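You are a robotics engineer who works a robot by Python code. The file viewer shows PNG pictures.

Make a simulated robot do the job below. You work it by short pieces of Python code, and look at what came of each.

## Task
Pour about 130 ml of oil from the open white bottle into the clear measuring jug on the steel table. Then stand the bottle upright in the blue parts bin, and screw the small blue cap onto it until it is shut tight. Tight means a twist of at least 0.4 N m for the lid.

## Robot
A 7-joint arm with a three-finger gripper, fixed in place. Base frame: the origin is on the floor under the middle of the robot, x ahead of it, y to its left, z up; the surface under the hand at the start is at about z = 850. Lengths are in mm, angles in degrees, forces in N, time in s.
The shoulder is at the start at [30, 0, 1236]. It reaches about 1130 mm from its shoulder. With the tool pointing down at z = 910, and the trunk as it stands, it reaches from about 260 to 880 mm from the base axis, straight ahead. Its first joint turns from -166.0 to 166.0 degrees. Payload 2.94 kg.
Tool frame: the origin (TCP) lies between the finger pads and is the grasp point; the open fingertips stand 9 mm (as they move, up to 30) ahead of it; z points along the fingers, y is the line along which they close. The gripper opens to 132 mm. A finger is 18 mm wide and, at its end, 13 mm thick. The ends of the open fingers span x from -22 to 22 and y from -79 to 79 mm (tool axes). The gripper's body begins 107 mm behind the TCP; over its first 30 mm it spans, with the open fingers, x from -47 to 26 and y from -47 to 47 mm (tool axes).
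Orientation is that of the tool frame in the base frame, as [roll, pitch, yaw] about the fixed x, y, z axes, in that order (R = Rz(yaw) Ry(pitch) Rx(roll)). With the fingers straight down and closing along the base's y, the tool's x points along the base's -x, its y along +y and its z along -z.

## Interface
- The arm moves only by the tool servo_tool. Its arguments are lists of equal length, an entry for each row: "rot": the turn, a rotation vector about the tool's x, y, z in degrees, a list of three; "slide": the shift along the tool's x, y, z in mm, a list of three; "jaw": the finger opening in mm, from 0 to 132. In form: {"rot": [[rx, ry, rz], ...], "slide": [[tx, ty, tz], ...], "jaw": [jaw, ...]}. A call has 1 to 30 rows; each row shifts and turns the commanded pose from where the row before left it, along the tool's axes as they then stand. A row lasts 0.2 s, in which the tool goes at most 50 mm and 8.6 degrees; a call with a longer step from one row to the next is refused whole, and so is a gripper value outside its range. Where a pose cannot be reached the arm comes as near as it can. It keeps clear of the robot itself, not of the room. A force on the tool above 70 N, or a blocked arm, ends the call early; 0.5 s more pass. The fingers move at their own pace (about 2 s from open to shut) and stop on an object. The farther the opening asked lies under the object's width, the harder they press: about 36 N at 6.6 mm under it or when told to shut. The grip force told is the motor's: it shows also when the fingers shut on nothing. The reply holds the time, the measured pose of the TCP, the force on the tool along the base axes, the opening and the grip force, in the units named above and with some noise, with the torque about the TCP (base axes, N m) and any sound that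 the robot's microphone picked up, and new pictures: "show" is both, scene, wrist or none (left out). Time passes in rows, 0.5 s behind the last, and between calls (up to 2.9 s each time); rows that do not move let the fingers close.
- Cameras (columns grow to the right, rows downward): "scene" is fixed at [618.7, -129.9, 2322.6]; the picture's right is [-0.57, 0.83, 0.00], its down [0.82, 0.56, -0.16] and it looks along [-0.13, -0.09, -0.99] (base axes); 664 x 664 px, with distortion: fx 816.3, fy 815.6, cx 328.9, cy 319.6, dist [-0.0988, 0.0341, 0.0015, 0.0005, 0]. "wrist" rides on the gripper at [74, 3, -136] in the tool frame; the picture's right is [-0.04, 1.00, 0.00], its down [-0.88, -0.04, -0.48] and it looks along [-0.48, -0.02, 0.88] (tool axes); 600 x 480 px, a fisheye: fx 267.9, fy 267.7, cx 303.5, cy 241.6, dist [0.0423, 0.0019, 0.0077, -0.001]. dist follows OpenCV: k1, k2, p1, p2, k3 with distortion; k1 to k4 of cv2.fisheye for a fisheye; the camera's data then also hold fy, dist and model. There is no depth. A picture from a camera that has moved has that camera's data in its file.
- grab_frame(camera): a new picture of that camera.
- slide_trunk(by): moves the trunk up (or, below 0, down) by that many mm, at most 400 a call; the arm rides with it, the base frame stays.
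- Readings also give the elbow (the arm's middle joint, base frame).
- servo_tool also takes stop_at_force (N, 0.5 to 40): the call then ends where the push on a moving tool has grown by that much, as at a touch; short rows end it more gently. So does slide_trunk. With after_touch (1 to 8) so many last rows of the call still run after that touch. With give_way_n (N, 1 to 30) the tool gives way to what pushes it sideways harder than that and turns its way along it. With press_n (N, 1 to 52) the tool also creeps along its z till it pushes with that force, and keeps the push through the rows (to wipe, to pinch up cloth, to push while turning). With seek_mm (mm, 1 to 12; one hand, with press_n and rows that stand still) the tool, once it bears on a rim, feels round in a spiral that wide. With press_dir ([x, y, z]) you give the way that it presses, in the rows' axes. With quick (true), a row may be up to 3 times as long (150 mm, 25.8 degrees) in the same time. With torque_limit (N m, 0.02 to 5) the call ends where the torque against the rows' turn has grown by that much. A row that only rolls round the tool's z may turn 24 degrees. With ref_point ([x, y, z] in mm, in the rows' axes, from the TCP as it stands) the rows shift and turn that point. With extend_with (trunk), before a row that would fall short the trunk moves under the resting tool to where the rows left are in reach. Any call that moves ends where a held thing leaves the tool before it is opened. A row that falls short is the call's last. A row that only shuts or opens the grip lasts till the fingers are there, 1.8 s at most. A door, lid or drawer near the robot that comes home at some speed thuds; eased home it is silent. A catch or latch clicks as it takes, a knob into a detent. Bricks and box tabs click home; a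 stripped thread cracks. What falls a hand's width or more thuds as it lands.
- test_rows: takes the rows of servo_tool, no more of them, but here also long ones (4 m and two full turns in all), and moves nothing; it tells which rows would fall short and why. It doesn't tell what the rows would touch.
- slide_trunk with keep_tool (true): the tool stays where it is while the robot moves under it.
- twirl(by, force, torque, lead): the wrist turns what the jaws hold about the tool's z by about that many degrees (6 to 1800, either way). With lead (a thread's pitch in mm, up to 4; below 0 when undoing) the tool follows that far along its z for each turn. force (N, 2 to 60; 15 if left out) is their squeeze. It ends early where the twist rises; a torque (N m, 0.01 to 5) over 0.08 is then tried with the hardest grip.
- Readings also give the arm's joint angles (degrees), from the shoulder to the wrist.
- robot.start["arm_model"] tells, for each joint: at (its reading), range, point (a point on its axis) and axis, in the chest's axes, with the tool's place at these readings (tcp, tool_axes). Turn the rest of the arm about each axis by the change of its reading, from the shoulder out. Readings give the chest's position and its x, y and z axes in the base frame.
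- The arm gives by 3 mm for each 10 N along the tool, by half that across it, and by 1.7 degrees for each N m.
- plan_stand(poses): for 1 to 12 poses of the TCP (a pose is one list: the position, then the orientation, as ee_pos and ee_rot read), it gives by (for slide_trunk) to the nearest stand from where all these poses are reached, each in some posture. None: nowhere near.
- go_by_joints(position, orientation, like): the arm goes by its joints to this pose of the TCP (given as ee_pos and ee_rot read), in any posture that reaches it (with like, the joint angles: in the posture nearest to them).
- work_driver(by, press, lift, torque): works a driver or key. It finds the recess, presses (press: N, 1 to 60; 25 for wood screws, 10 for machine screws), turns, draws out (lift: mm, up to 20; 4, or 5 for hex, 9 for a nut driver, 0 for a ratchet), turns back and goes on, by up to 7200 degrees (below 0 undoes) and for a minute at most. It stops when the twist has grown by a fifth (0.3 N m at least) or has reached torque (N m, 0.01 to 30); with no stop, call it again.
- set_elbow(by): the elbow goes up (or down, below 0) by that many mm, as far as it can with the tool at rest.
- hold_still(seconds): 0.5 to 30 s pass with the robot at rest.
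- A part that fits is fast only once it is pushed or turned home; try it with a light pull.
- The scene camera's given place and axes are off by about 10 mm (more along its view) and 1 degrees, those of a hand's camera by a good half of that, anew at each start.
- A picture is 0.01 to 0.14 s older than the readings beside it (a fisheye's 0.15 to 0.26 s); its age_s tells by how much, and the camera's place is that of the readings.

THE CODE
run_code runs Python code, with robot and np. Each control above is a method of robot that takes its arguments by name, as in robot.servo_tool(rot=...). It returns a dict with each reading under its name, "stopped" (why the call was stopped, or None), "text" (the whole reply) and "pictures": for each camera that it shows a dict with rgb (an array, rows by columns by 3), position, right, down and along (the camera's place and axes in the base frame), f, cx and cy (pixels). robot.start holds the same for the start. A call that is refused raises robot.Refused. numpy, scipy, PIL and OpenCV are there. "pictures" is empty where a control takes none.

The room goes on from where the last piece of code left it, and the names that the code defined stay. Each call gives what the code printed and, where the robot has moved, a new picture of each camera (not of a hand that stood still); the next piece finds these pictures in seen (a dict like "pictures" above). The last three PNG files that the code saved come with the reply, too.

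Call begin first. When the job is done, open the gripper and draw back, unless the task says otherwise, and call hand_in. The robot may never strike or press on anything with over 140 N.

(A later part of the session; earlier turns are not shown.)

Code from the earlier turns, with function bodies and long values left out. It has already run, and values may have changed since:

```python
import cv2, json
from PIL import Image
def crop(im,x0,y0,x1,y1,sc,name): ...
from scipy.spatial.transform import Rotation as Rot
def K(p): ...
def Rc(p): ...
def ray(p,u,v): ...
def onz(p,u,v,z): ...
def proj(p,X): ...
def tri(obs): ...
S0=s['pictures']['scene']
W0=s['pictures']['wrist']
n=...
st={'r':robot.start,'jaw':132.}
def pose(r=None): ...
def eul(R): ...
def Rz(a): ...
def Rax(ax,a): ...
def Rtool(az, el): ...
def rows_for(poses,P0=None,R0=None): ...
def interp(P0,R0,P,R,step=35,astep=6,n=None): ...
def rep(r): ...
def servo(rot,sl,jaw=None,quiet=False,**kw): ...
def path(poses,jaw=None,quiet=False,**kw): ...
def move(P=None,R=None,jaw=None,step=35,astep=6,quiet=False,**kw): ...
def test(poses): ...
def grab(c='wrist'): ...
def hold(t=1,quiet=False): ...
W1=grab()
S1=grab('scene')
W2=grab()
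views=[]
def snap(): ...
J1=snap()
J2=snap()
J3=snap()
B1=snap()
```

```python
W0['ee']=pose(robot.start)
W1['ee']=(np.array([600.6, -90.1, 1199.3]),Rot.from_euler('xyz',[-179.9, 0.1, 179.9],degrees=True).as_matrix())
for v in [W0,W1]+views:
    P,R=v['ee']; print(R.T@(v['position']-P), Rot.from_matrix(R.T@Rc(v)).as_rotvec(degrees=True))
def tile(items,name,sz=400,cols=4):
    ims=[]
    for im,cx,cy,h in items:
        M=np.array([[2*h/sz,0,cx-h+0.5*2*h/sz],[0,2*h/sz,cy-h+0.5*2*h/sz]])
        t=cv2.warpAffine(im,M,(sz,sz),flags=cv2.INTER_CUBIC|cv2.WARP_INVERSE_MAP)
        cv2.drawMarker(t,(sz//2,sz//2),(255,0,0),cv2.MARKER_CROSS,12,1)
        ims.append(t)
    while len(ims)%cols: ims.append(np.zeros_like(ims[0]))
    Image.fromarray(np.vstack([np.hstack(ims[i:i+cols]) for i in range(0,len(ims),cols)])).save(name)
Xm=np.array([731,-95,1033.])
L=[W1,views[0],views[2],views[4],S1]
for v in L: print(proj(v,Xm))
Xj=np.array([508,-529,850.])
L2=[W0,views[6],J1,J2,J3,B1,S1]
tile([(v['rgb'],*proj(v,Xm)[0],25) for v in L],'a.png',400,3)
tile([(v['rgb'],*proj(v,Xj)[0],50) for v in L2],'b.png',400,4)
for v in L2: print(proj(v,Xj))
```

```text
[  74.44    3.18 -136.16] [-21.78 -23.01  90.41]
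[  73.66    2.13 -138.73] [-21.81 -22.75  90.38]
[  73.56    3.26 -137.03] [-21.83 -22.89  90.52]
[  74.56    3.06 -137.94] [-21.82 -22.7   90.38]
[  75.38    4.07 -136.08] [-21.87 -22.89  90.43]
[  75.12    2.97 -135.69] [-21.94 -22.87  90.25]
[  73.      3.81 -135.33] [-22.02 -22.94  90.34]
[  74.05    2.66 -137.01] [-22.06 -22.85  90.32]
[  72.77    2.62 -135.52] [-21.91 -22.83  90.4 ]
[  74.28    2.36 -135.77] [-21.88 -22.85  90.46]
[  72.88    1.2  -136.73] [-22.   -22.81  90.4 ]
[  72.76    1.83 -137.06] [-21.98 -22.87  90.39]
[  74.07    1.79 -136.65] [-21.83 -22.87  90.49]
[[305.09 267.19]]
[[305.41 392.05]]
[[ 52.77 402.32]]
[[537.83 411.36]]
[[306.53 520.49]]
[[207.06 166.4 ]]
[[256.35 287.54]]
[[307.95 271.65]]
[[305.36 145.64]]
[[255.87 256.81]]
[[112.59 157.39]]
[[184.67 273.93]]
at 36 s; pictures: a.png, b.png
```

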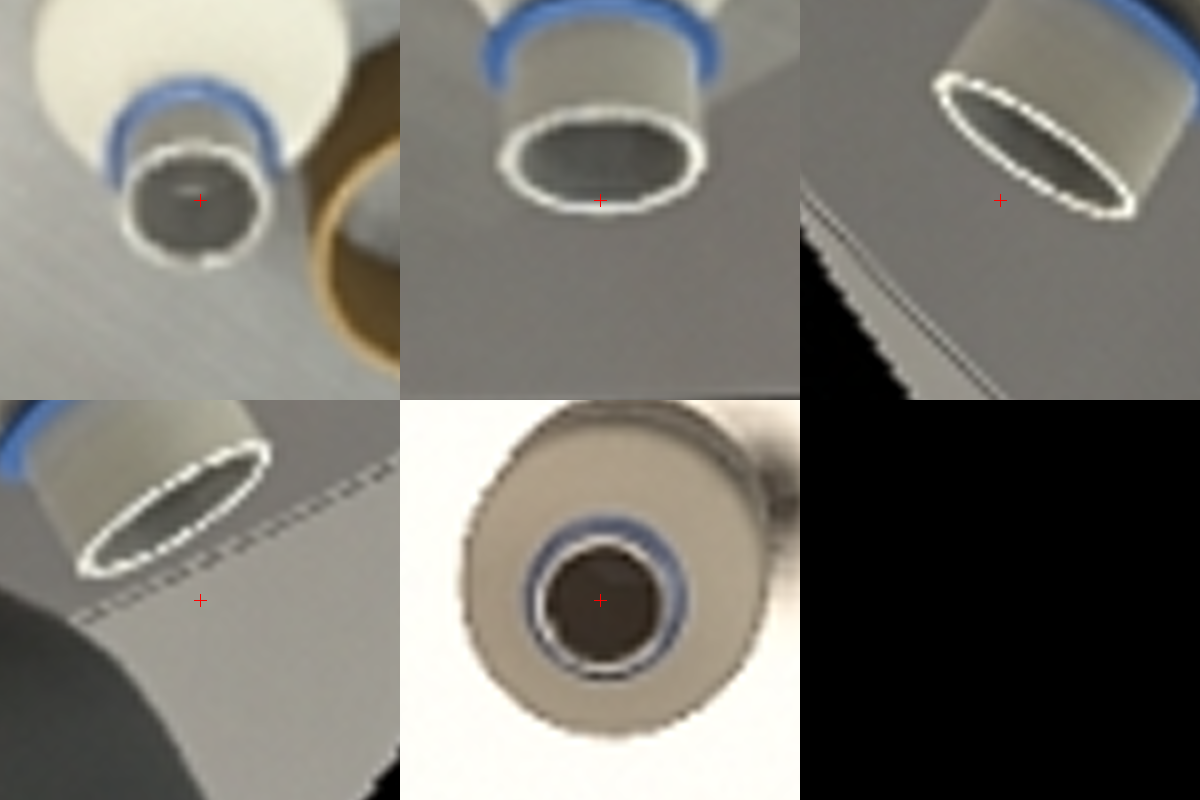

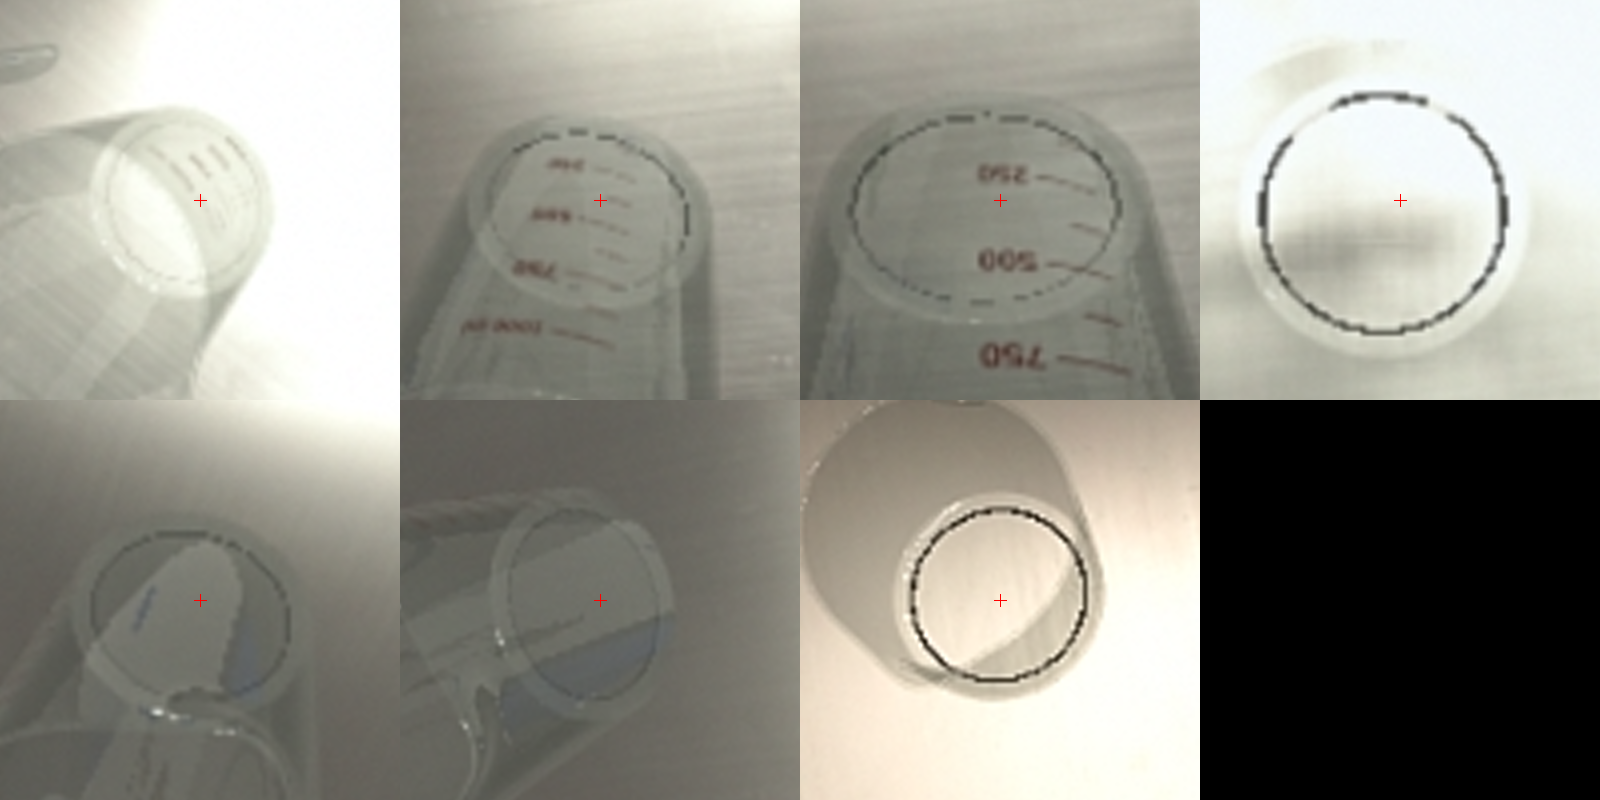

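```python
from scipy.optimize import least_squares
from scipy.spatial import ConvexHull
from scipy import ndimage as ndi
def corr(p,c):
    q=dict(p); R=Rc(p); q['position']=p['position']+R@c[:3]; R2=R@Rot.from_rotvec(c[3:6],degrees=True).as_matrix()
    q['right'],q['down'],q['along']=R2.T; return q
def circ(c,r,n=48):
    a=np.arange(n)*2*np.pi/n; return np.c_[c[0]+r*np.cos(a),c[1]+r*np.sin(a),np.full(n,c[2])]
def hulld(uv,pts):
    h=ConvexHull(uv); return (pts@h.equations[:,:2].T+h.equations[:,2]).max(1)
def capcontour(p,c,r0):
    im=p['rgb'].astype(float); R=im[...,0]; pts=[]
    for a in np.arange(32)*2*np.pi/32:
        t=np.arange(0,r0*1.6,0.1); x=c[0]+t*np.cos(a); y=c[1]+t*np.sin(a)
        v=ndi.map_coordinates(R,[y,x],order=1); g=ndi.gaussian_filter1d(v,4,order=1); g[t<r0*.7]=0
        i=g.argmax(); pts.append((x[i],y[i]))
    return np.array(pts)
capv=[W0,W1]+views[:6]
Xc=np.array([492,-77.5,860.])
capobs=[]
for v in capv+[S1]:
    c=proj(v,Xc)[0]; r0=np.linalg.norm(proj(v,circ(Xc,15.5))-c,axis=1).mean()
    im=v['rgb'].astype(float); m=(im[...,2]-im[...,0]>35); yy,xx=np.mgrid[:m.shape[0],:m.shape[1]]; m&=np.hypot(xx-c[0],yy-c[1])<r0*1.8
    c=np.array([xx[m].mean(),yy[m].mean()]); capobs.append((v,capcontour(v,c,r0)))
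mo=[(v,proj(v,Xm)[0]+(np.array(o)-200)/8) for v,o in zip(L,[(195,204),(202,160),(235,145),(175,109),(203,203)])]
jo=[(v,proj(v,Xj)[0]+(np.array(o)-200)/4) for v,o in zip(L2,[(181,203),(189,210),(185,209),(183,213),(190,217),(184,205),(199,195)])]
def res(x):
    cw,cs=x[:6],x[6:12]; cap=x[12:15]; cr,ch=x[15:17]; M=x[17:20]; J=x[20:23]
    C=lambda v: corr(v,cw if v['model']=='fisheye' else cs)
    r=[]
    for v,pts in capobs:
        uv=proj(C(v),np.vstack([circ(cap,cr),circ(cap-[0,0,ch],cr)])); r+=list(hulld(uv,pts)/3)
    for v,uv in mo: r+=list(proj(C(v),M)[0]-uv)
    for v,uv in jo: r+=list(proj(C(v),J)[0]-uv)
    r+=list(cw/[5,5,5,.6,.6,.6]*.7)+list(cs/[10,10,15,1,1,1]*.7)+[(cap[2]-ch-J[2])/2]
    return np.array(r)
x0=np.r_[np.zeros(12),Xc,15,14,731,-95,1025,Xj]
sol=least_squares(res,x0,loss='soft_l1'); x=sol.x
print('cw',x[:6],'cs',x[6:12],'cap',x[12:17],'M',x[17:20],'J',x[20:23]); 
print(np.sqrt(np.diag(np.linalg.inv(sol.jac.T@sol.jac)))*.6)
r=res(x); n=32*len(capobs); print((r[:n].reshape(-1,32)*3).std(1)); print(r[n:])
CW,CS=x[:6].copy(),x[6:12].copy()
def C(v): return corr(v,CW if v['model']=='fisheye' else CS)
```

```text
code8:25: RuntimeWarning: Mean of empty slice.
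  c=np.array([xx[m].mean(),yy[m].mean()]); capobs.append((v,capcontour(v,c,r0)))
numpy/_core/_methods.py:144: RuntimeWarning: invalid value encountered in scalar divide
  ret = ret.dtype.type(ret / rcount)
Traceback (most recent call last):
  File "code8", line 39, in <module>
    sol=least_squares(res,x0,loss='soft_l1'); x=sol.x
ValueError: Residuals are not finite in the initial point.
at 36 s; pictures: none, as the robot has not moved
```

```python
for v in capv+[S1]:
    c=proj(v,Xc)[0]; print(c, v['rgb'][int(c[1]),int(c[0])], v['position'])
tile([(v['rgb'],*proj(v,Xc)[0],30) for v in capv+[S1]],'a.png',300,5)
```

```text
[433.17 152.21] [115 162 232] [ 410.6 -331.9 1364.7]
[309.11  87.31] [155 188 241] [ 526.7  -87.6 1337.9]
[311.43 115.34] [125 161 222] [ 482.4  -85.3 1175.3]
[318.62 157.87] [ 89 134 203] [ 447.1  -88.9 1100. ]
[300.83 191.16] [ 98 141 208] [ 450.6 -140.  1096.4]
[300.95 177.23] [166 194 244] [ 524.1 -142.6 1137.1]
[305.16 189.52] [155 184 238] [ 455.7  -12.3 1096.7]
[303.82 177.85] [113 150 212] [ 530.3  -16.7 1136.4]
[393.18 405.09] [225 198 126] [ 618.7 -129.9 2322.6]
at 36 s; pictures: a.png
```

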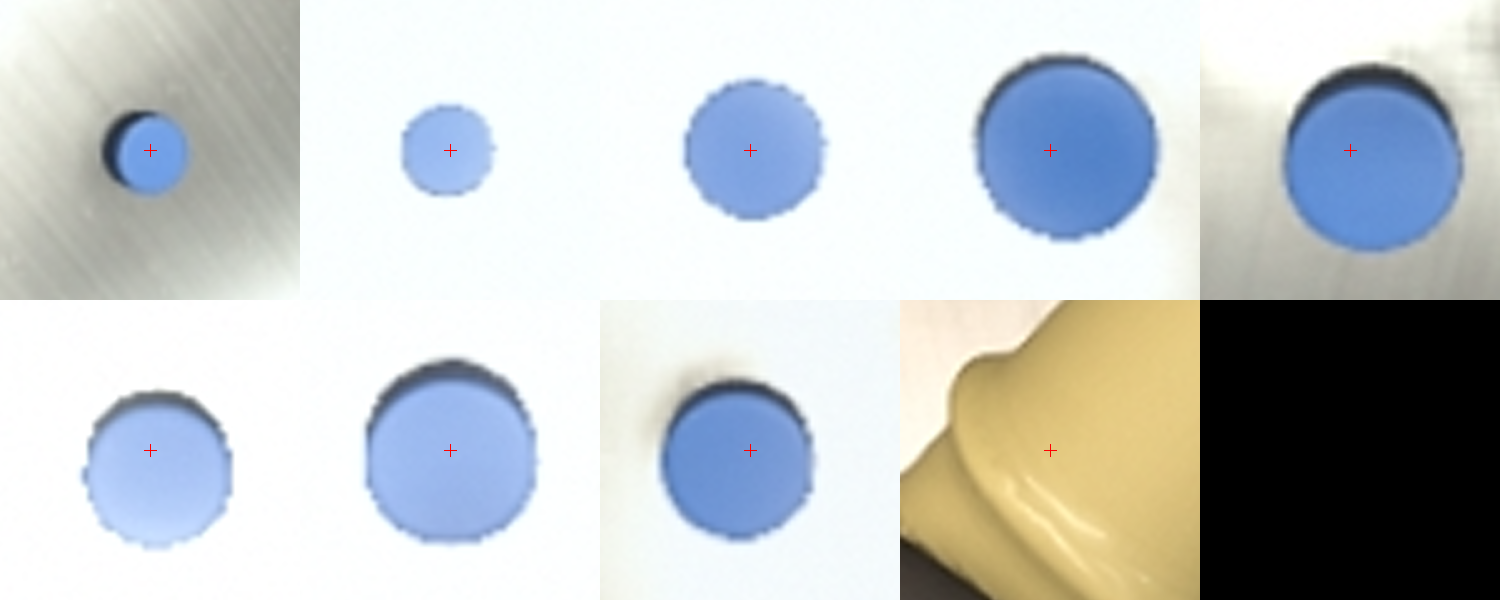

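```python
capobs=capobs[:-1]+[(S0,capcontour(S0,(396,403),9))]
sol=least_squares(res,x0,loss='soft_l1'); x=sol.x
print('cw',x[:6],'cs',x[6:12],'cap',x[12:17],'M',x[17:20],'J',x[20:23]); 
print(np.sqrt(np.diag(np.linalg.inv(sol.jac.T@sol.jac)))*.6)
r=res(x); n=32*len(capobs); print((r[:n].reshape(-1,32)*3).std(1)); print(r[n:])
CW,CS=x[:6].copy(),x[6:12].copy()
def C(v): return corr(v,CW if v['model']=='fisheye' else CS)
def overlay(v,curves,box=None,sc=3,col=(255,0,0),gain=1.0):
    x0,y0,x1,y1=box or (0,0,v['rgb'].shape[1],v['rgb'].shape[0])
    im=cv2.resize(np.clip(v['rgb'][y0:y1,x0:x1]*gain,0,255).astype(np.uint8),None,fx=sc,fy=sc,interpolation=cv2.INTER_CUBIC)
    for cu in curves:
        for u in proj(C(v),cu):
            cv2.circle(im,(int(round((u[0]-x0+.5)*sc-.5)),int(round((u[1]-y0+.5)*sc-.5))),1,col,-1)
    return im
```

```text
cw [-4.24 -0.45  1.12  0.39  0.71  0.23] cs [-0.61  2.37 -5.6   0.04  0.01  0.69] cap [489.72 -76.19 867.23  15.6   16.35] M [ 737.02  -95.91 1019.78] J [ 504.53 -532.29  849.91]
[0.53 1.92 3.26 0.12 0.12 0.12 6.56 7.45 5.19 0.29 0.25 0.19 0.2  0.2
 4.02 0.2  1.97 0.95 0.63 3.75 0.7  0.77 3.59]
[0.34 0.26 0.51 0.4  0.49 0.28 0.72 0.47 0.13]
[-0.07  0.04  0.69 -0.18 -0.37  0.27 -0.66 -0.05 -0.01  0.21  1.24 -0.33
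 -0.77  0.12  0.17  0.25  0.31 -1.03  0.76  0.31 -0.23  0.89  0.11 -0.09
 -0.59 -0.06  0.16  0.45  0.83  0.27 -0.04  0.17 -0.26  0.03  0.    0.48
  0.49]
at 36 s; pictures: none, as the robot has not moved
```

```python
B=np.array([737,-96.]); 
prof=[(850,28.5),(900,28.5),(965,28.5),(1000,15.5),(1020,13.2)]
cur=[circ([*B,z],r,60) for z,r in prof]
a=overlay(views[0],cur,(255,255,355,405),6); b=overlay(views[2],cur,(20,255,170,420),6)[:900]; c=overlay(views[1],cur,(255,300,355,450),6)
Image.fromarray(np.hstack([a,b,c])).save('a.png')
Jc=np.array([504.5,-532.3])
cur=[circ([*Jc,850],45,60),circ([*Jc,1010],59,80)]
a=overlay(J1,cur,(190,230,410,430),3,gain=1.5); b=overlay(J2,cur,(190,70,410,270),3); c=overlay(J3,cur,(140,200,360,400),3,gain=1.5); d=overlay(B1,cur,(0,70,220,270),3,gain=1.5)
Image.fromarray(np.vstack([np.hstack([a,b]),np.hstack([c,d])])).save('b.png')
a=overlay(B1,[],(170,90,450,280),4,gain=1.3); b=overlay(J3,[],(250,0,530,210),4,gain=1.3)
Image.fromarray(np.vstack([a,b])).save('c.png')
```

```text
at 36 s; pictures: b.png, c.png
```

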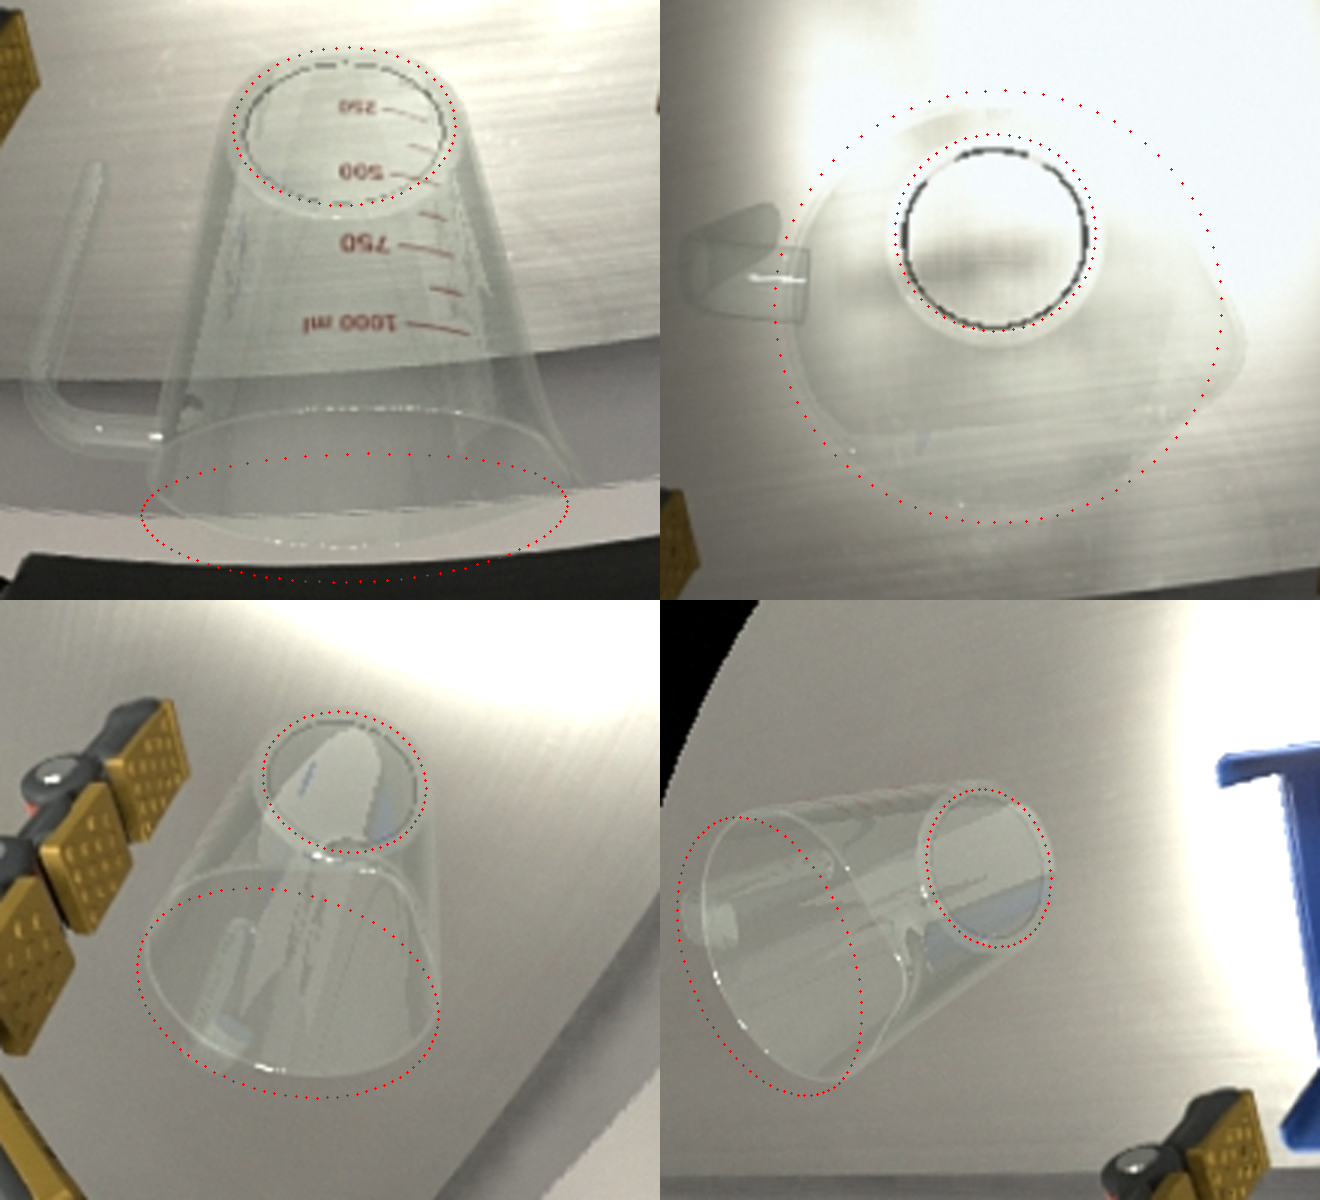

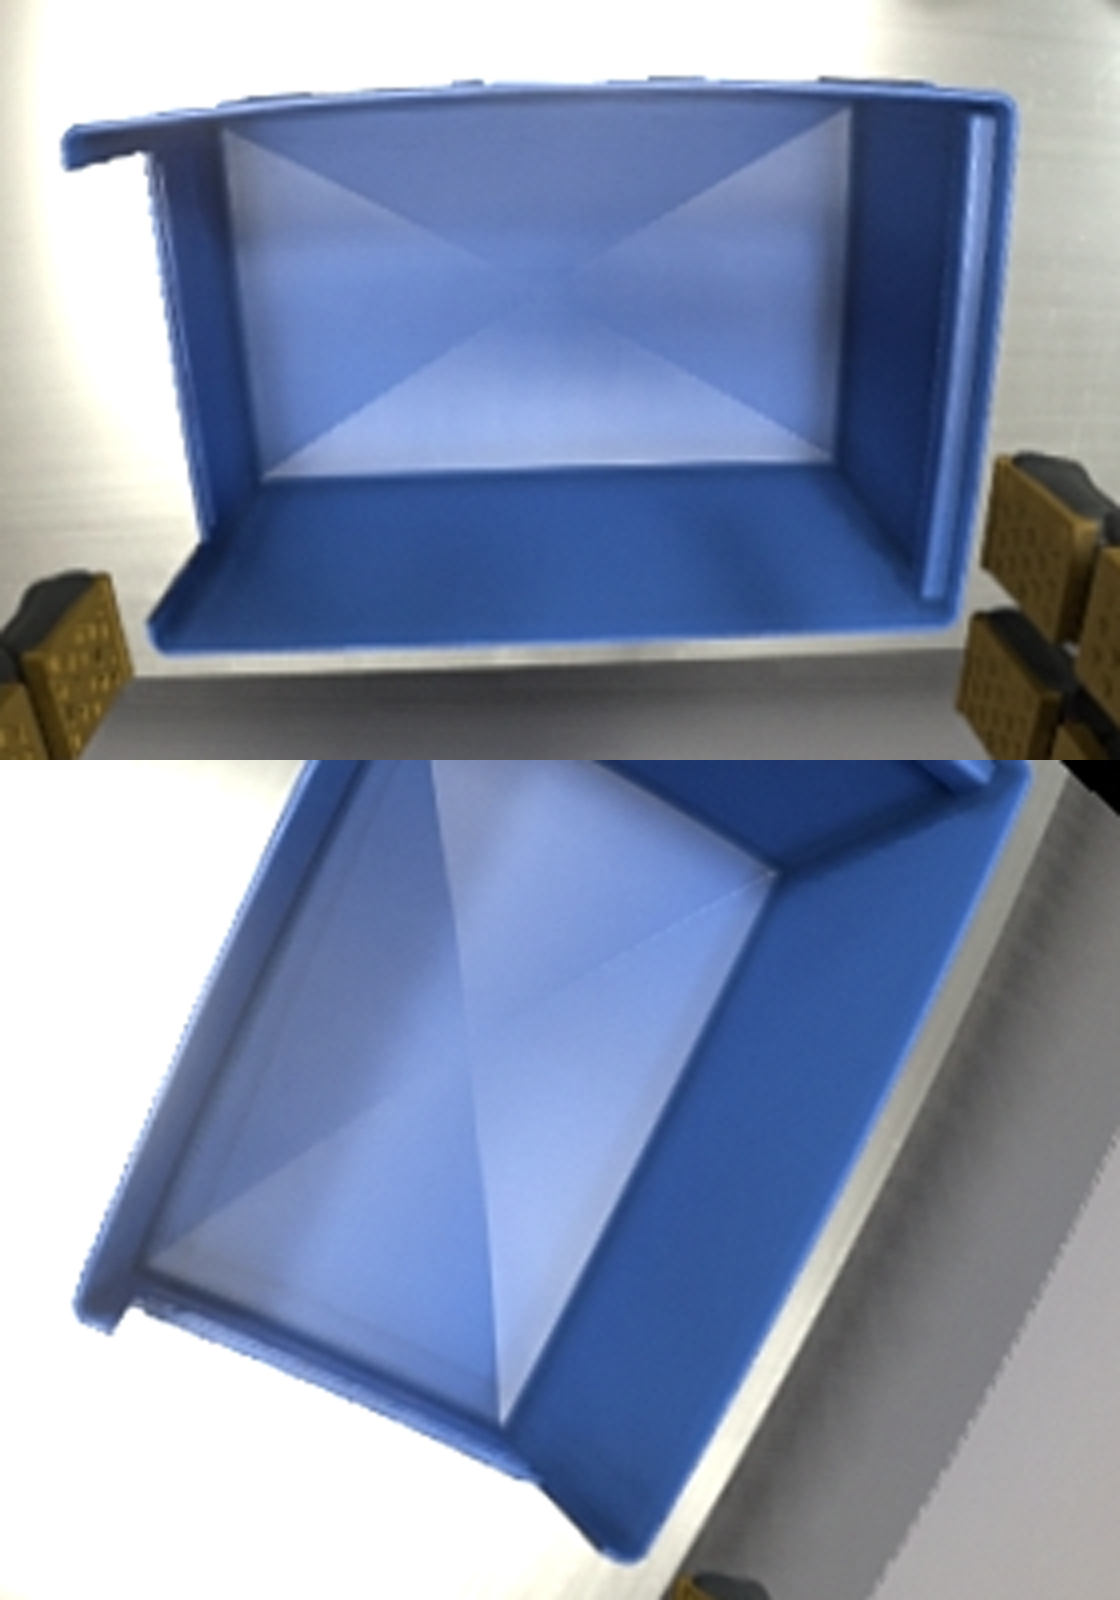

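```python
def b1(u,v): return (C(B1),170+u/4-.5,90+v/4-.5)
def j3(u,v): return (C(J3),250+u/4-.5,(v-760)/4-.5)
def s0(u,v): return (C(S0),110+u/3-.5,360+v/3-.5)
def w0(u,v): return (C(W0),220+u/4-.5,130+v/4-.5)
print('floor far-front',tri([b1(263,482),j3(502,1425),s0(115,112),w0(160,548)]))
print('floor far-back',tri([b1(835,462),j3(778,873),s0(173,475),w0(412,733)]))
print('floor near-front',tri([b1(223,127),j3(145,1267)]))
print('floor near-back',onz(*b1(851,106),853))
print('top far-front',tri([b1(158,650),j3(632,1560),s0(53,90),w0(84,678)]))
print('top far-back',tri([b1(958,622),j3(1032,775),s0(117,507),w0(425,884)]))
print('top near-back',tri([b1(1012,94),s0(382,459),w0(626,740)]))
print('top near-front',tri([b1(66,131),j3(78,1312),s0(306,42),w0(290,480)]))
print('lip far',tri([b1(203,535),j3(535,1478)]))
pts={0:[(350,408),(350,548),(155,480),(250,418),(450,413),(250,535)],2:[(146,950),(270,1069),(438,1000),(350,1077),(180,1030)],3:[(703,900),(717,980),(770,1052),(760,812),(825,1080)],1:[(795,300),(850,452),(960,505),(1000,108),(850,170)]}
VV={0:(J1,190,230,0,0),1:(J2,190,70,660,0),2:(J3,140,200,0,600),3:(B1,0,70,660,600)}
def rj(x):
    r=[]
    for k,pp in pts.items():
        v,x0,y0,ox,oy=VV[k]; pp=(np.array(pp)-[ox,oy])/3-.5+[x0,y0]
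        r+=list(hulld(proj(C(v),circ(x[:3],x[3])),pp))
    return r
so=least_squares(rj,[504,-532,998,58],loss='soft_l1'); print(so.x,so.fun)
cur=[circ([*B,z],r,60) for z,r in prof]
a=overlay(views[0],cur,(255,255,355,405),6); b=overlay(views[2],cur,(20,255,170,420),6)[:900]; c=overlay(views[1],cur,(255,300,355,450),6)
Image.fromarray(np.hstack([a,b,c])).save('d.png')
```

```text
floor far-front (array([ 727.7 , -445.95,  874.95]), [np.float64(1.3962637535037599), np.float64(3.0522062192313304), np.float64(3.4446530460324936), np.float64(6.639194898153134)])
floor far-back (array([ 885.17, -300.51,  859.23]), [np.float64(0.3073426765565784), np.float64(0.4004375569036688), np.float64(0.30315114352863537), np.float64(0.23657920545691144)])
floor near-front (array([ 636.  , -360.59,  849.8 ]), [np.float64(0.24965027387513522), np.float64(0.24965027387508806)])
floor near-back [ 792.51 -205.74  853.  ]
top far-front (array([ 729.82, -462.2 ,  978.54]), [np.float64(1.2465105783468646), np.float64(0.847586288409353), np.float64(0.3727628984488624), np.float64(1.6220105057779264)])
top far-back (array([ 895.98, -301.27,  974.36]), [np.float64(2.1066261253450733), np.float64(1.3148182344180377), np.float64(1.1291075673459268), np.float64(0.2910183900392617)])
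top near-back (array([ 792.43, -197.12,  973.55]), [np.float64(2.279703344849426), np.float64(0.9493229841537616), np.float64(1.8308543154025783)])
top near-front (array([ 628.68, -359.4 ,  978.12]), [np.float64(1.4160944512650455), np.float64(0.4614277366003252), np.float64(1.5592570014520195), np.float64(0.29169115222940567)])
lip far (array([ 722.02, -452.82,  922.88]), [np.float64(0.273810791280848), np.float64(0.27381079128086455)])
[ 505.56 -533.79  997.04   57.72] [ 0.18  0.26 -0.67  0.37  0.02 -0.93  2.92  0.75 -0.7   1.5   4.08  0.23
 -0.   -1.67  2.38 -1.06 -1.21  1.97  1.5  -1.22 -1.1 ]
at 36 s; pictures: none, as the robot has not moved
```

```python
a=overlay(views[0],cur,(265,255,345,405),5); b=overlay(views[2],cur,(30,265,160,415),5); c=overlay(views[1],cur,(265,300,355,450),5)
Image.fromarray(np.hstack([a,b,c])).save('e.png')
print('floor far-front',tri([b1(263,482),j3(502,1425)]))
```

```text
floor far-front (array([ 729.66, -453.65,  859.16]), [np.float64(0.41211350370596467), np.float64(0.4121135037059099)])
at 36 s; pictures: e.png
```

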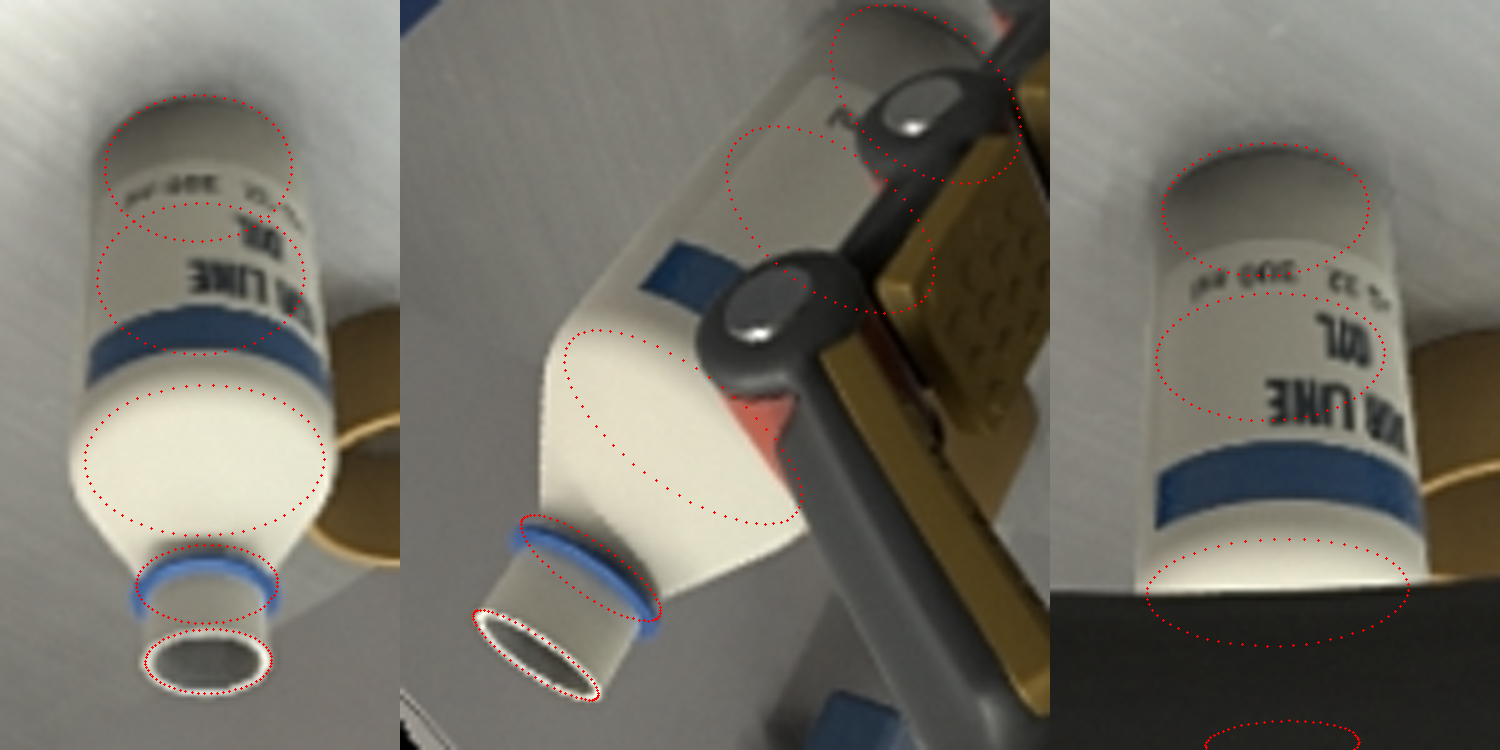

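```python
move([520,-250,1150],Rtool(-20,90),quiet=True)
Z=[0,0,0]
G={}
for j in [95,64,30]:
    servo([Z]*6,[Z]*6,j); G[j]=grab()
Image.fromarray(np.hstack([G[j]['rgb'][120:440,70:570] for j in G])).save('a.png')
import re
def mf(r):
    m=re.search(r'mean force: \[(.*?)\]',r['text']); return np.array([float(t) for t in m.group(1).split(',')])
for i in range(4): r=hold(5,quiet=True); print(mf(r))
print(r.keys())
am=robot.start['arm_model']; A0=np.array(am['at']); AP=np.array(am['point']); AX=np.array(am['axis']); LIM=np.array(am['range'])
CH=np.array(robot.start['chest axes']).T
def fk(q,chest=None):
    chest=np.array(st['r']['chest position']) if chest is None else chest
    R=np.eye(3);t=np.zeros(3);pts=[]
    for i in range(7):
        pts.append(R@AP[i]+t)
        Ri=Rax(AX[i],q[i]-A0[i]); t=t+R@(AP[i]-Ri@AP[i]); R=R@Ri
    P=R@np.array(am['tcp'])+t; Rt=R@np.array(am['tool_axes']).T
    return CH@P+chest,CH@Rt,(CH@np.array(pts).T).T+chest
P_,R_,pts=fk(r['joint angles']); print(P_,eul(R_),pts,r['ee_pos'],r['ee_rot'],r['chest position'])
```

```text
t 40.8 pos [520.5, -247.1, 1150.7] rot [179.9, 0.1, 159.7] F [0.3, -0.2, 0.1] T [0.01, -0.02, 0.0] w 94.7 gf 0.0 stop None q [27.0, 8.2, 23.5, 94.3, 0.2, 53.6, -6.8]
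    ['mean force: [0.08, 0.02, -0.12]', "joints allow a turn about the tool's z of: [170.0, -160.0]"]
t 42.8 pos [519.2, -246.9, 1149.0] rot [179.9, 0.1, 159.7] F [0.9, -0.6, -1.1] T [-0.03, 0.01, 0.0] w 64.2 gf 0.1 stop None q [26.9, 8.2, 23.5, 94.3, 0.2, 53.6, -6.8]
    ['mean force: [0.02, 0.18, -0.12]', "joints allow a turn about the tool's z of: [170.0, -160.0]"]
t 45.0 pos [520.0, -247.8, 1150.1] rot [179.9, 0.0, 159.7] F [-0.3, 0.1, 0.2] T [-0.01, -0.01, -0.02] w 30.1 gf 0.0 stop None q [27.0, 8.3, 23.5, 94.3, 0.2, 53.8, -6.8]
    ['mean force: [0.07, -0.1, 0.06]', "joints allow a turn about the tool's z of: [170.0, -160.0]"]
[ 0.01  0.12 -0.14]
[0.11 0.   0.09]
[ 0.04 -0.07  0.04]
[ 0.   -0.03  0.07]
dict_keys(['stopped', 'text', 'clock', 'ee_pos', 'ee_rot', 'wrist_force', 'mean force', 'torque', 'grip_width', 'gripper_force', 'joint angles', 'elbow', 'trunk travel left (down, up)', 'chest position', 'chest axes', 'pictures'])
[ 514.18 -246.15 1152.75] [179.85   0.11 159.69] [[  29.26    0.05 1063.11]
 [  29.2     0.09 1241.11]
 [  57.98  -14.57 1462.32]
 [ 194.51  -84.16 1630.39]
 [ 311.39 -143.67 1586.15]
 [ 513.51 -246.63 1420.75]
 [ 513.67 -246.48 1350.75]] [520.0, -247.8, 1150.1] [179.9, 0.0, 159.7] [3.7, -1.6, 1240.0]
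at 65 s; pictures: scene, wrist, a.png
```

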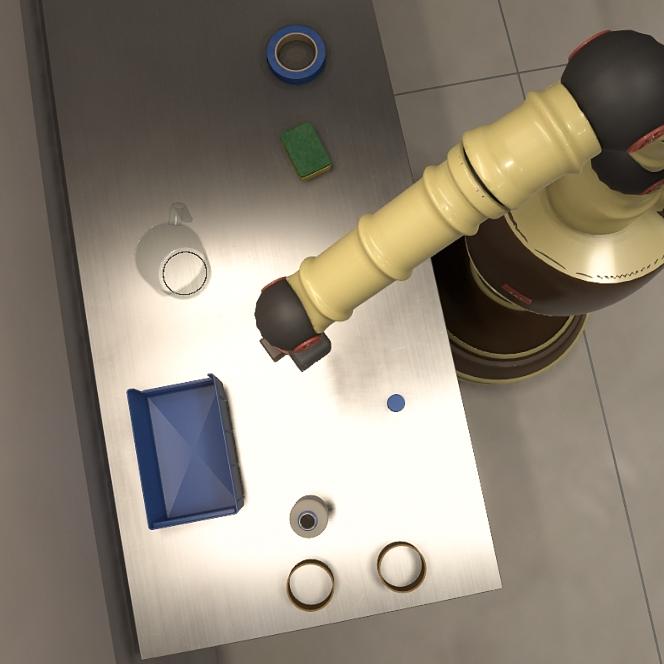

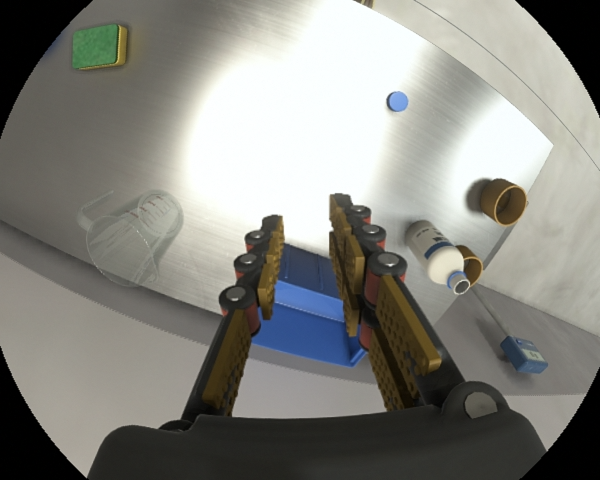

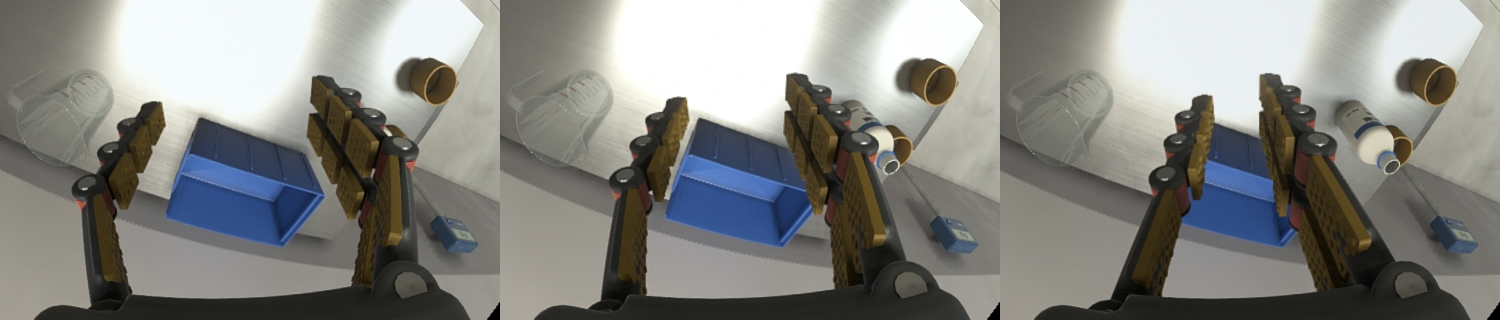

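```python
allv=[W0,W1]+views
camT=np.array([74,3,-136.]); camR=Rot.from_matrix([v['ee'][1].T@Rc(v) for v in allv]).mean().as_matrix()
def toolcam(v):
    q=dict(v); q['position']=camT.copy(); q['right'],q['down'],q['along']=camR.T; return corr(q,CW)
TC=toolcam(W0); print(TC['position'])
def ony(u,v,y):
    d=ray(TC,u,v); o=TC['position']; return o+d*(y-o[1])/d[1]
for uv in [(418.2,204),(443.7,220),(434,249.5),(415.2,230),(414,244),(409,265)]: print(ony(*uv,66))
crop(G[64]['rgb'],160,180,460,360,5,'a.png')
crop(G[30]['rgb'],200,180,440,360,5,'b.png')
def ik(P,R,q0,chest=None,w=None):
    q0=np.array(q0,float)
    def f(q):
        p,r,_=fk(q,chest); return np.r_[(p-P),Rot.from_matrix(r@R.T).as_rotvec(degrees=True)*5,(q-q0)*0.02]
    so=least_squares(f,np.clip(q0,LIM[:,0]+1,LIM[:,1]-1),bounds=(LIM[:,0],LIM[:,1])); return so.x,np.linalg.norm(so.fun[:6])
def Rup(az,el): return Rtool(az,el)@Rz(180)
for az in [-30,0,15,25]:
  for el in [15]:
    for q5,q6,q7 in [(130,60,0),(-130,60,0),(40,-60,140),(-40,-60,-140)]:
        q,e=ik(np.array([737,-96,920.]),Rup(az,el),[20,30,30,90,q5,q6,q7]); 
        if e<1: print(az,el,q.round(0),round(e,2))
```

```text
[  74.05   -1.24 -134.81]
[21.17 66.    5.7 ]
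[ 24.67  66.   -25.81]
[  6.17  66.   -22.15]
[ 4.64 66.    4.67]
[-4.27 66.    3.14]
[-20.99  66.     4.97]
-30 15 [  -4.   44.   38.   89. -144.   68.   -5.] 0.0
-30 15 [ -4.  35.  55.  77.  37. -64. 172.] 0.02
15 15 [ 20.  44.  38.  89. 144.  68.   5.] 0.0
15 15 [  20.   36.   54.   78.  -37.  -65. -172.] 0.02
25 15 [ 23.  47.  35.  86. 128.  67.  10.] 0.0
25 15 [  23.   45.   39.   84.  -52.  -67. -170.] 0.0
at 65 s; pictures: a.png, b.png
```

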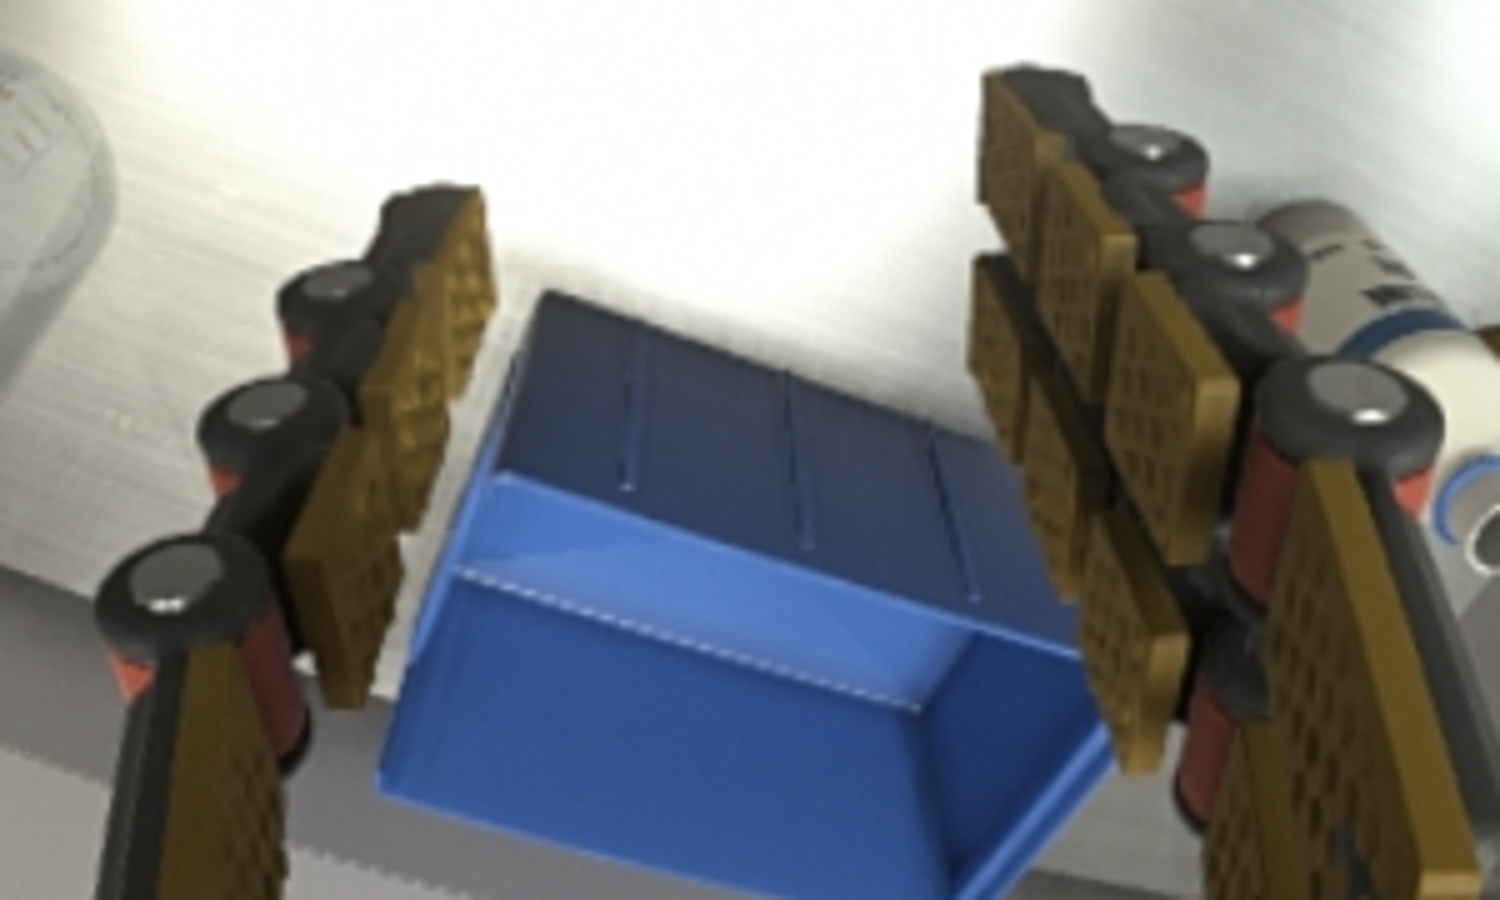

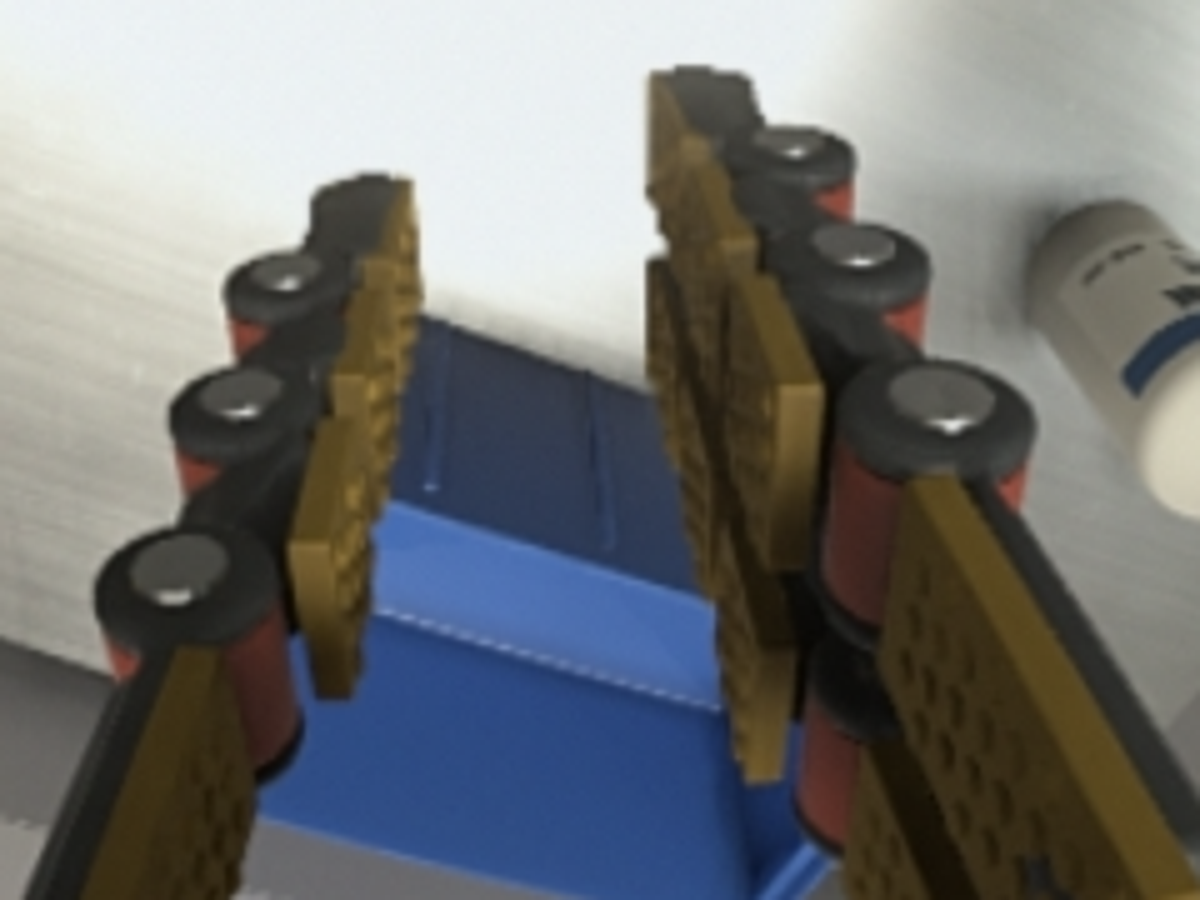

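```python
def onx(u,v,x):
    d=ray(TC,u,v); o=TC['position']; return o+d*(x-o[0])/d[0]
for n,(x0,pp) in {64:(160,[(983,74),(1040,148),(1058,168),(1101,237),(1135,272),(1198,378)]),30:(200,[(649,72),(680,140),(722,240),(780,385)])}.items():
    print(n,[onx(x0+u/5-.5,180+v/5-.5,22).round(1) for u,v in pp])
for n,(x0,pp) in {64:(160,[(482,187),(437,262),(385,388),(360,425),(322,545)]),30:(200,[(412,180),(392,255),(362,378),(328,542)])}.items():
    print(n,[onx(x0+u/5-.5,180+v/5-.5,9).round(1) for u,v in pp])
Jc=np.array([505,-533.])
HG=68; HB=170
def pourpose(az,el,pdir,th,lip):
    # bottle upright frame turned by th toward azimuth pdir ; lip = place of the lower lip
    d=np.array([np.cos(np.radians(pdir)),np.sin(np.radians(pdir)),0]); Rb=Rax(np.cross([0,0,1],d),th)
    P=np.array(lip)-Rb@(d*13+[0,0,HB-HG]); return P,Rb@Rup(az,el)
for az,pdir in [(-25,-115),(-25,65),(-25,-70),(-25,-25),(-5,-5),(-5,-50)]:
    q=np.array([50,40,38,89,140,68,5.]); print(az,pdir)
    for th in [0,20,40,60,75,90,100]:
        P,R=pourpose(az,12,pdir,th,[*Jc,1050+max(0,70-th)*1.5]); q,e=ik(P,R,q); 
        if th in (0,60,90,100): print('  ',th,P.round(0),q.round(0),round(e,1),fk(q)[2][5].round(0))
```

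```text
64 [array([22. , 31.4, 22.8]), array([22. , 32.7, -2.9]), array([22. , 33.2, -8.7]), array([ 22. ,  33.2, -25.7]), array([ 22. ,  34.3, -33. ]), array([ 22. ,  34.1, -51.1])]
30 [array([22. , 14.8, 25.1]), array([22. , 15.8,  0.9]), array([ 22. ,  16.5, -24.9]), array([ 22. ,  17.1, -50.5])]
64 [array([  9. , -32.7,  24.3]), array([  9. , -34.7,   2.3]), array([  9. , -35. , -25.6]), array([  9. , -36. , -32.1]), array([  9. , -35.3, -50.3])]
30 [array([  9. , -15.7,  24.4]), array([  9. , -16.7,   2.2]), array([  9. , -17.6, -24.9]), array([  9. , -18.1, -50.4])]
-25 -115
   0 [ 510. -521. 1053.] [ 59.  28.  37.  99. 143.  65.  10.] 0.0 [ 273. -410. 1109.]
   60 [ 545. -447. 1025.] [ 56.  36.  35. 100. 138.  78.  66.] 0.0 [ 287. -380. 1053.]
   90 [ 548. -441. 1063.] [ 56.  36.  33. 102. 137.  83.  96.] 0.0 [ 287. -380. 1063.]
   100 [ 546. -444. 1081.] [ 56.  35.  32. 103. 137.  85. 106.] 0.0 [ 286. -383. 1071.]
-25 65
   0 [ 500. -545. 1053.] [ 62.  29.  36.  97. 140.  65.  11.] 0.0 [ 262. -434. 1109.]
   60 [ 465. -619. 1025.] [ 65.  35.  42.  87. 149.  70. -52.] 0.0 [ 248. -464. 1053.]
   90 [ 462. -625. 1063.] [ 65.  32.  45.  85. 151.  74. -81.] 0.0 [ 248. -464. 1063.]
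   100 [ 464. -622. 1081.] [ 65.  30.  45.  86. 151.  76. -91.] 0.0 [ 249. -461. 1071.]
-25 -70
   0 [ 501. -521. 1053.] [ 60.  28.  37. 100. 142.  66.  10.] 0.0 [ 263. -410. 1109.]
   60 [ 473. -444. 1025.] [ 61.  31.  14. 107.  83.  42.  99.] 0.0 [ 283. -466. 1214.]
   90 [ 470. -437. 1063.] [ 63.  40.   5.  96.  53.  62. 146.] 0.0 [ 315. -553. 1248.]
   100 [ 471. -441. 1081.] [ 63.  44.   3.  90.  50.  72. 157.] 0.0 [ 327. -586. 1253.]
-25 -25
   0 [ 493. -528. 1053.] [ 62.  28.  37. 100. 140.  66.  10.] 0.0 [ 256. -417. 1109.]
   60 [ 419. -493. 1025.] [ 56.  31.   5. 108.  25.  22. 128.] 0.0 [ 344. -458. 1280.]
   90 [ 413. -490. 1063.] [ 50.  42.  -2.  89.  -6.  62. 158.] 0.0 [ 463. -514. 1325.]
   100 [ 416. -492. 1081.] [ 48.  48.  -5.  80.  -9.  77. 160.] 0.0 [ 507. -534. 1329.]
-5 -5
   0 [ 492. -532. 1053.] [ 68.  35.  31.  91. 110.  69.  22.] 0.0 [ 231. -509. 1109.]
   60 [ 411. -525. 1025.] [ 60.  31.  11.  97.  28.  33. 102.] 0.0 [ 328. -518. 1280.]
   90 [ 403. -524. 1063.] [ 51.  40.   5.  83. -10.  61. 139.] 0.0 [ 459. -529. 1325.]
   100 [ 407. -524. 1081.] [ 48.  45.   3.  76. -15.  74. 144.] 0.0 [ 507. -533. 1329.]
-5 -50
   0 [ 497. -523. 1053.] [ 68.  35.  32.  92. 111.  69.  21.] 0.0 [ 235. -500. 1109.]
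   60 [ 444. -460. 1025.] [ 66.  36.  15.  95.  59.  56. 102.] 0.0 [ 273. -546. 1214.]
   90 [ 439. -455. 1063.] [ 64.  45.   7.  82.  40.  78. 141.] 0.0 [ 333. -617. 1248.]
   100 [ 442. -458. 1081.] [ 63.  50.   4.  75.  37.  88. 152.] 0.0 [ 356. -644. 1253.]
at 65 s; pictures: none, as the robot has not moved
```

```python
AZ=18; EL=15
Pp=np.array([620,-140,1170.]); q,e=ik(Pp,Rup(AZ,EL),[25,20,35,100,140,65,5]); print(q,e)
q0=np.array(st['r']['joint angles'])
for t in np.linspace(0,1,6): print(fk(q0+(q-q0)*t)[0])
servo([Z]*3,[Z]*3,100)
r=robot.go_by_joints(position=Pp.tolist(),orientation=eul(Rup(AZ,EL)).tolist(),like=q.tolist()); st['r']=r; rep(r)
```

```text
[ 32.57   8.61  32.23 116.44 121.99  61.59  19.82] 0.004579017268392438
[ 514.18 -246.15 1152.75]
[ 514.76 -155.41 1127.31]
[ 536.51  -89.8  1130.99]
[ 571.41  -63.75 1149.26]
[ 605.07  -82.39 1166.37]
[ 620. -140. 1170.]
t 66.8 pos [519.6, -247.3, 1150.3] rot [179.8, 0.4, 159.7] F [0.0, -0.1, -0.5] T [-0.03, 0.01, 0.02] w 99.6 gf 0.1 stop None q [27.1, 7.9, 23.6, 94.6, 0.6, 53.3, -7.2]
    ['mean force: [0.17, 0.03, 0.05]', "joints allow a turn about the tool's z of: [170.0, -160.0]"]
t 70.3 pos [618.9, -138.4, 1170.1] rot [-179.1, -74.9, 17.0] F [-0.3, -0.3, 1.0] T [-0.03, 0.02, 0.02] w 99.6 gf 0.0 stop None q [32.8, 4.5, 39.1, 113.1, 121.6, 61.4, 20.5]
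at 70 s; pictures: scene, wrist
```

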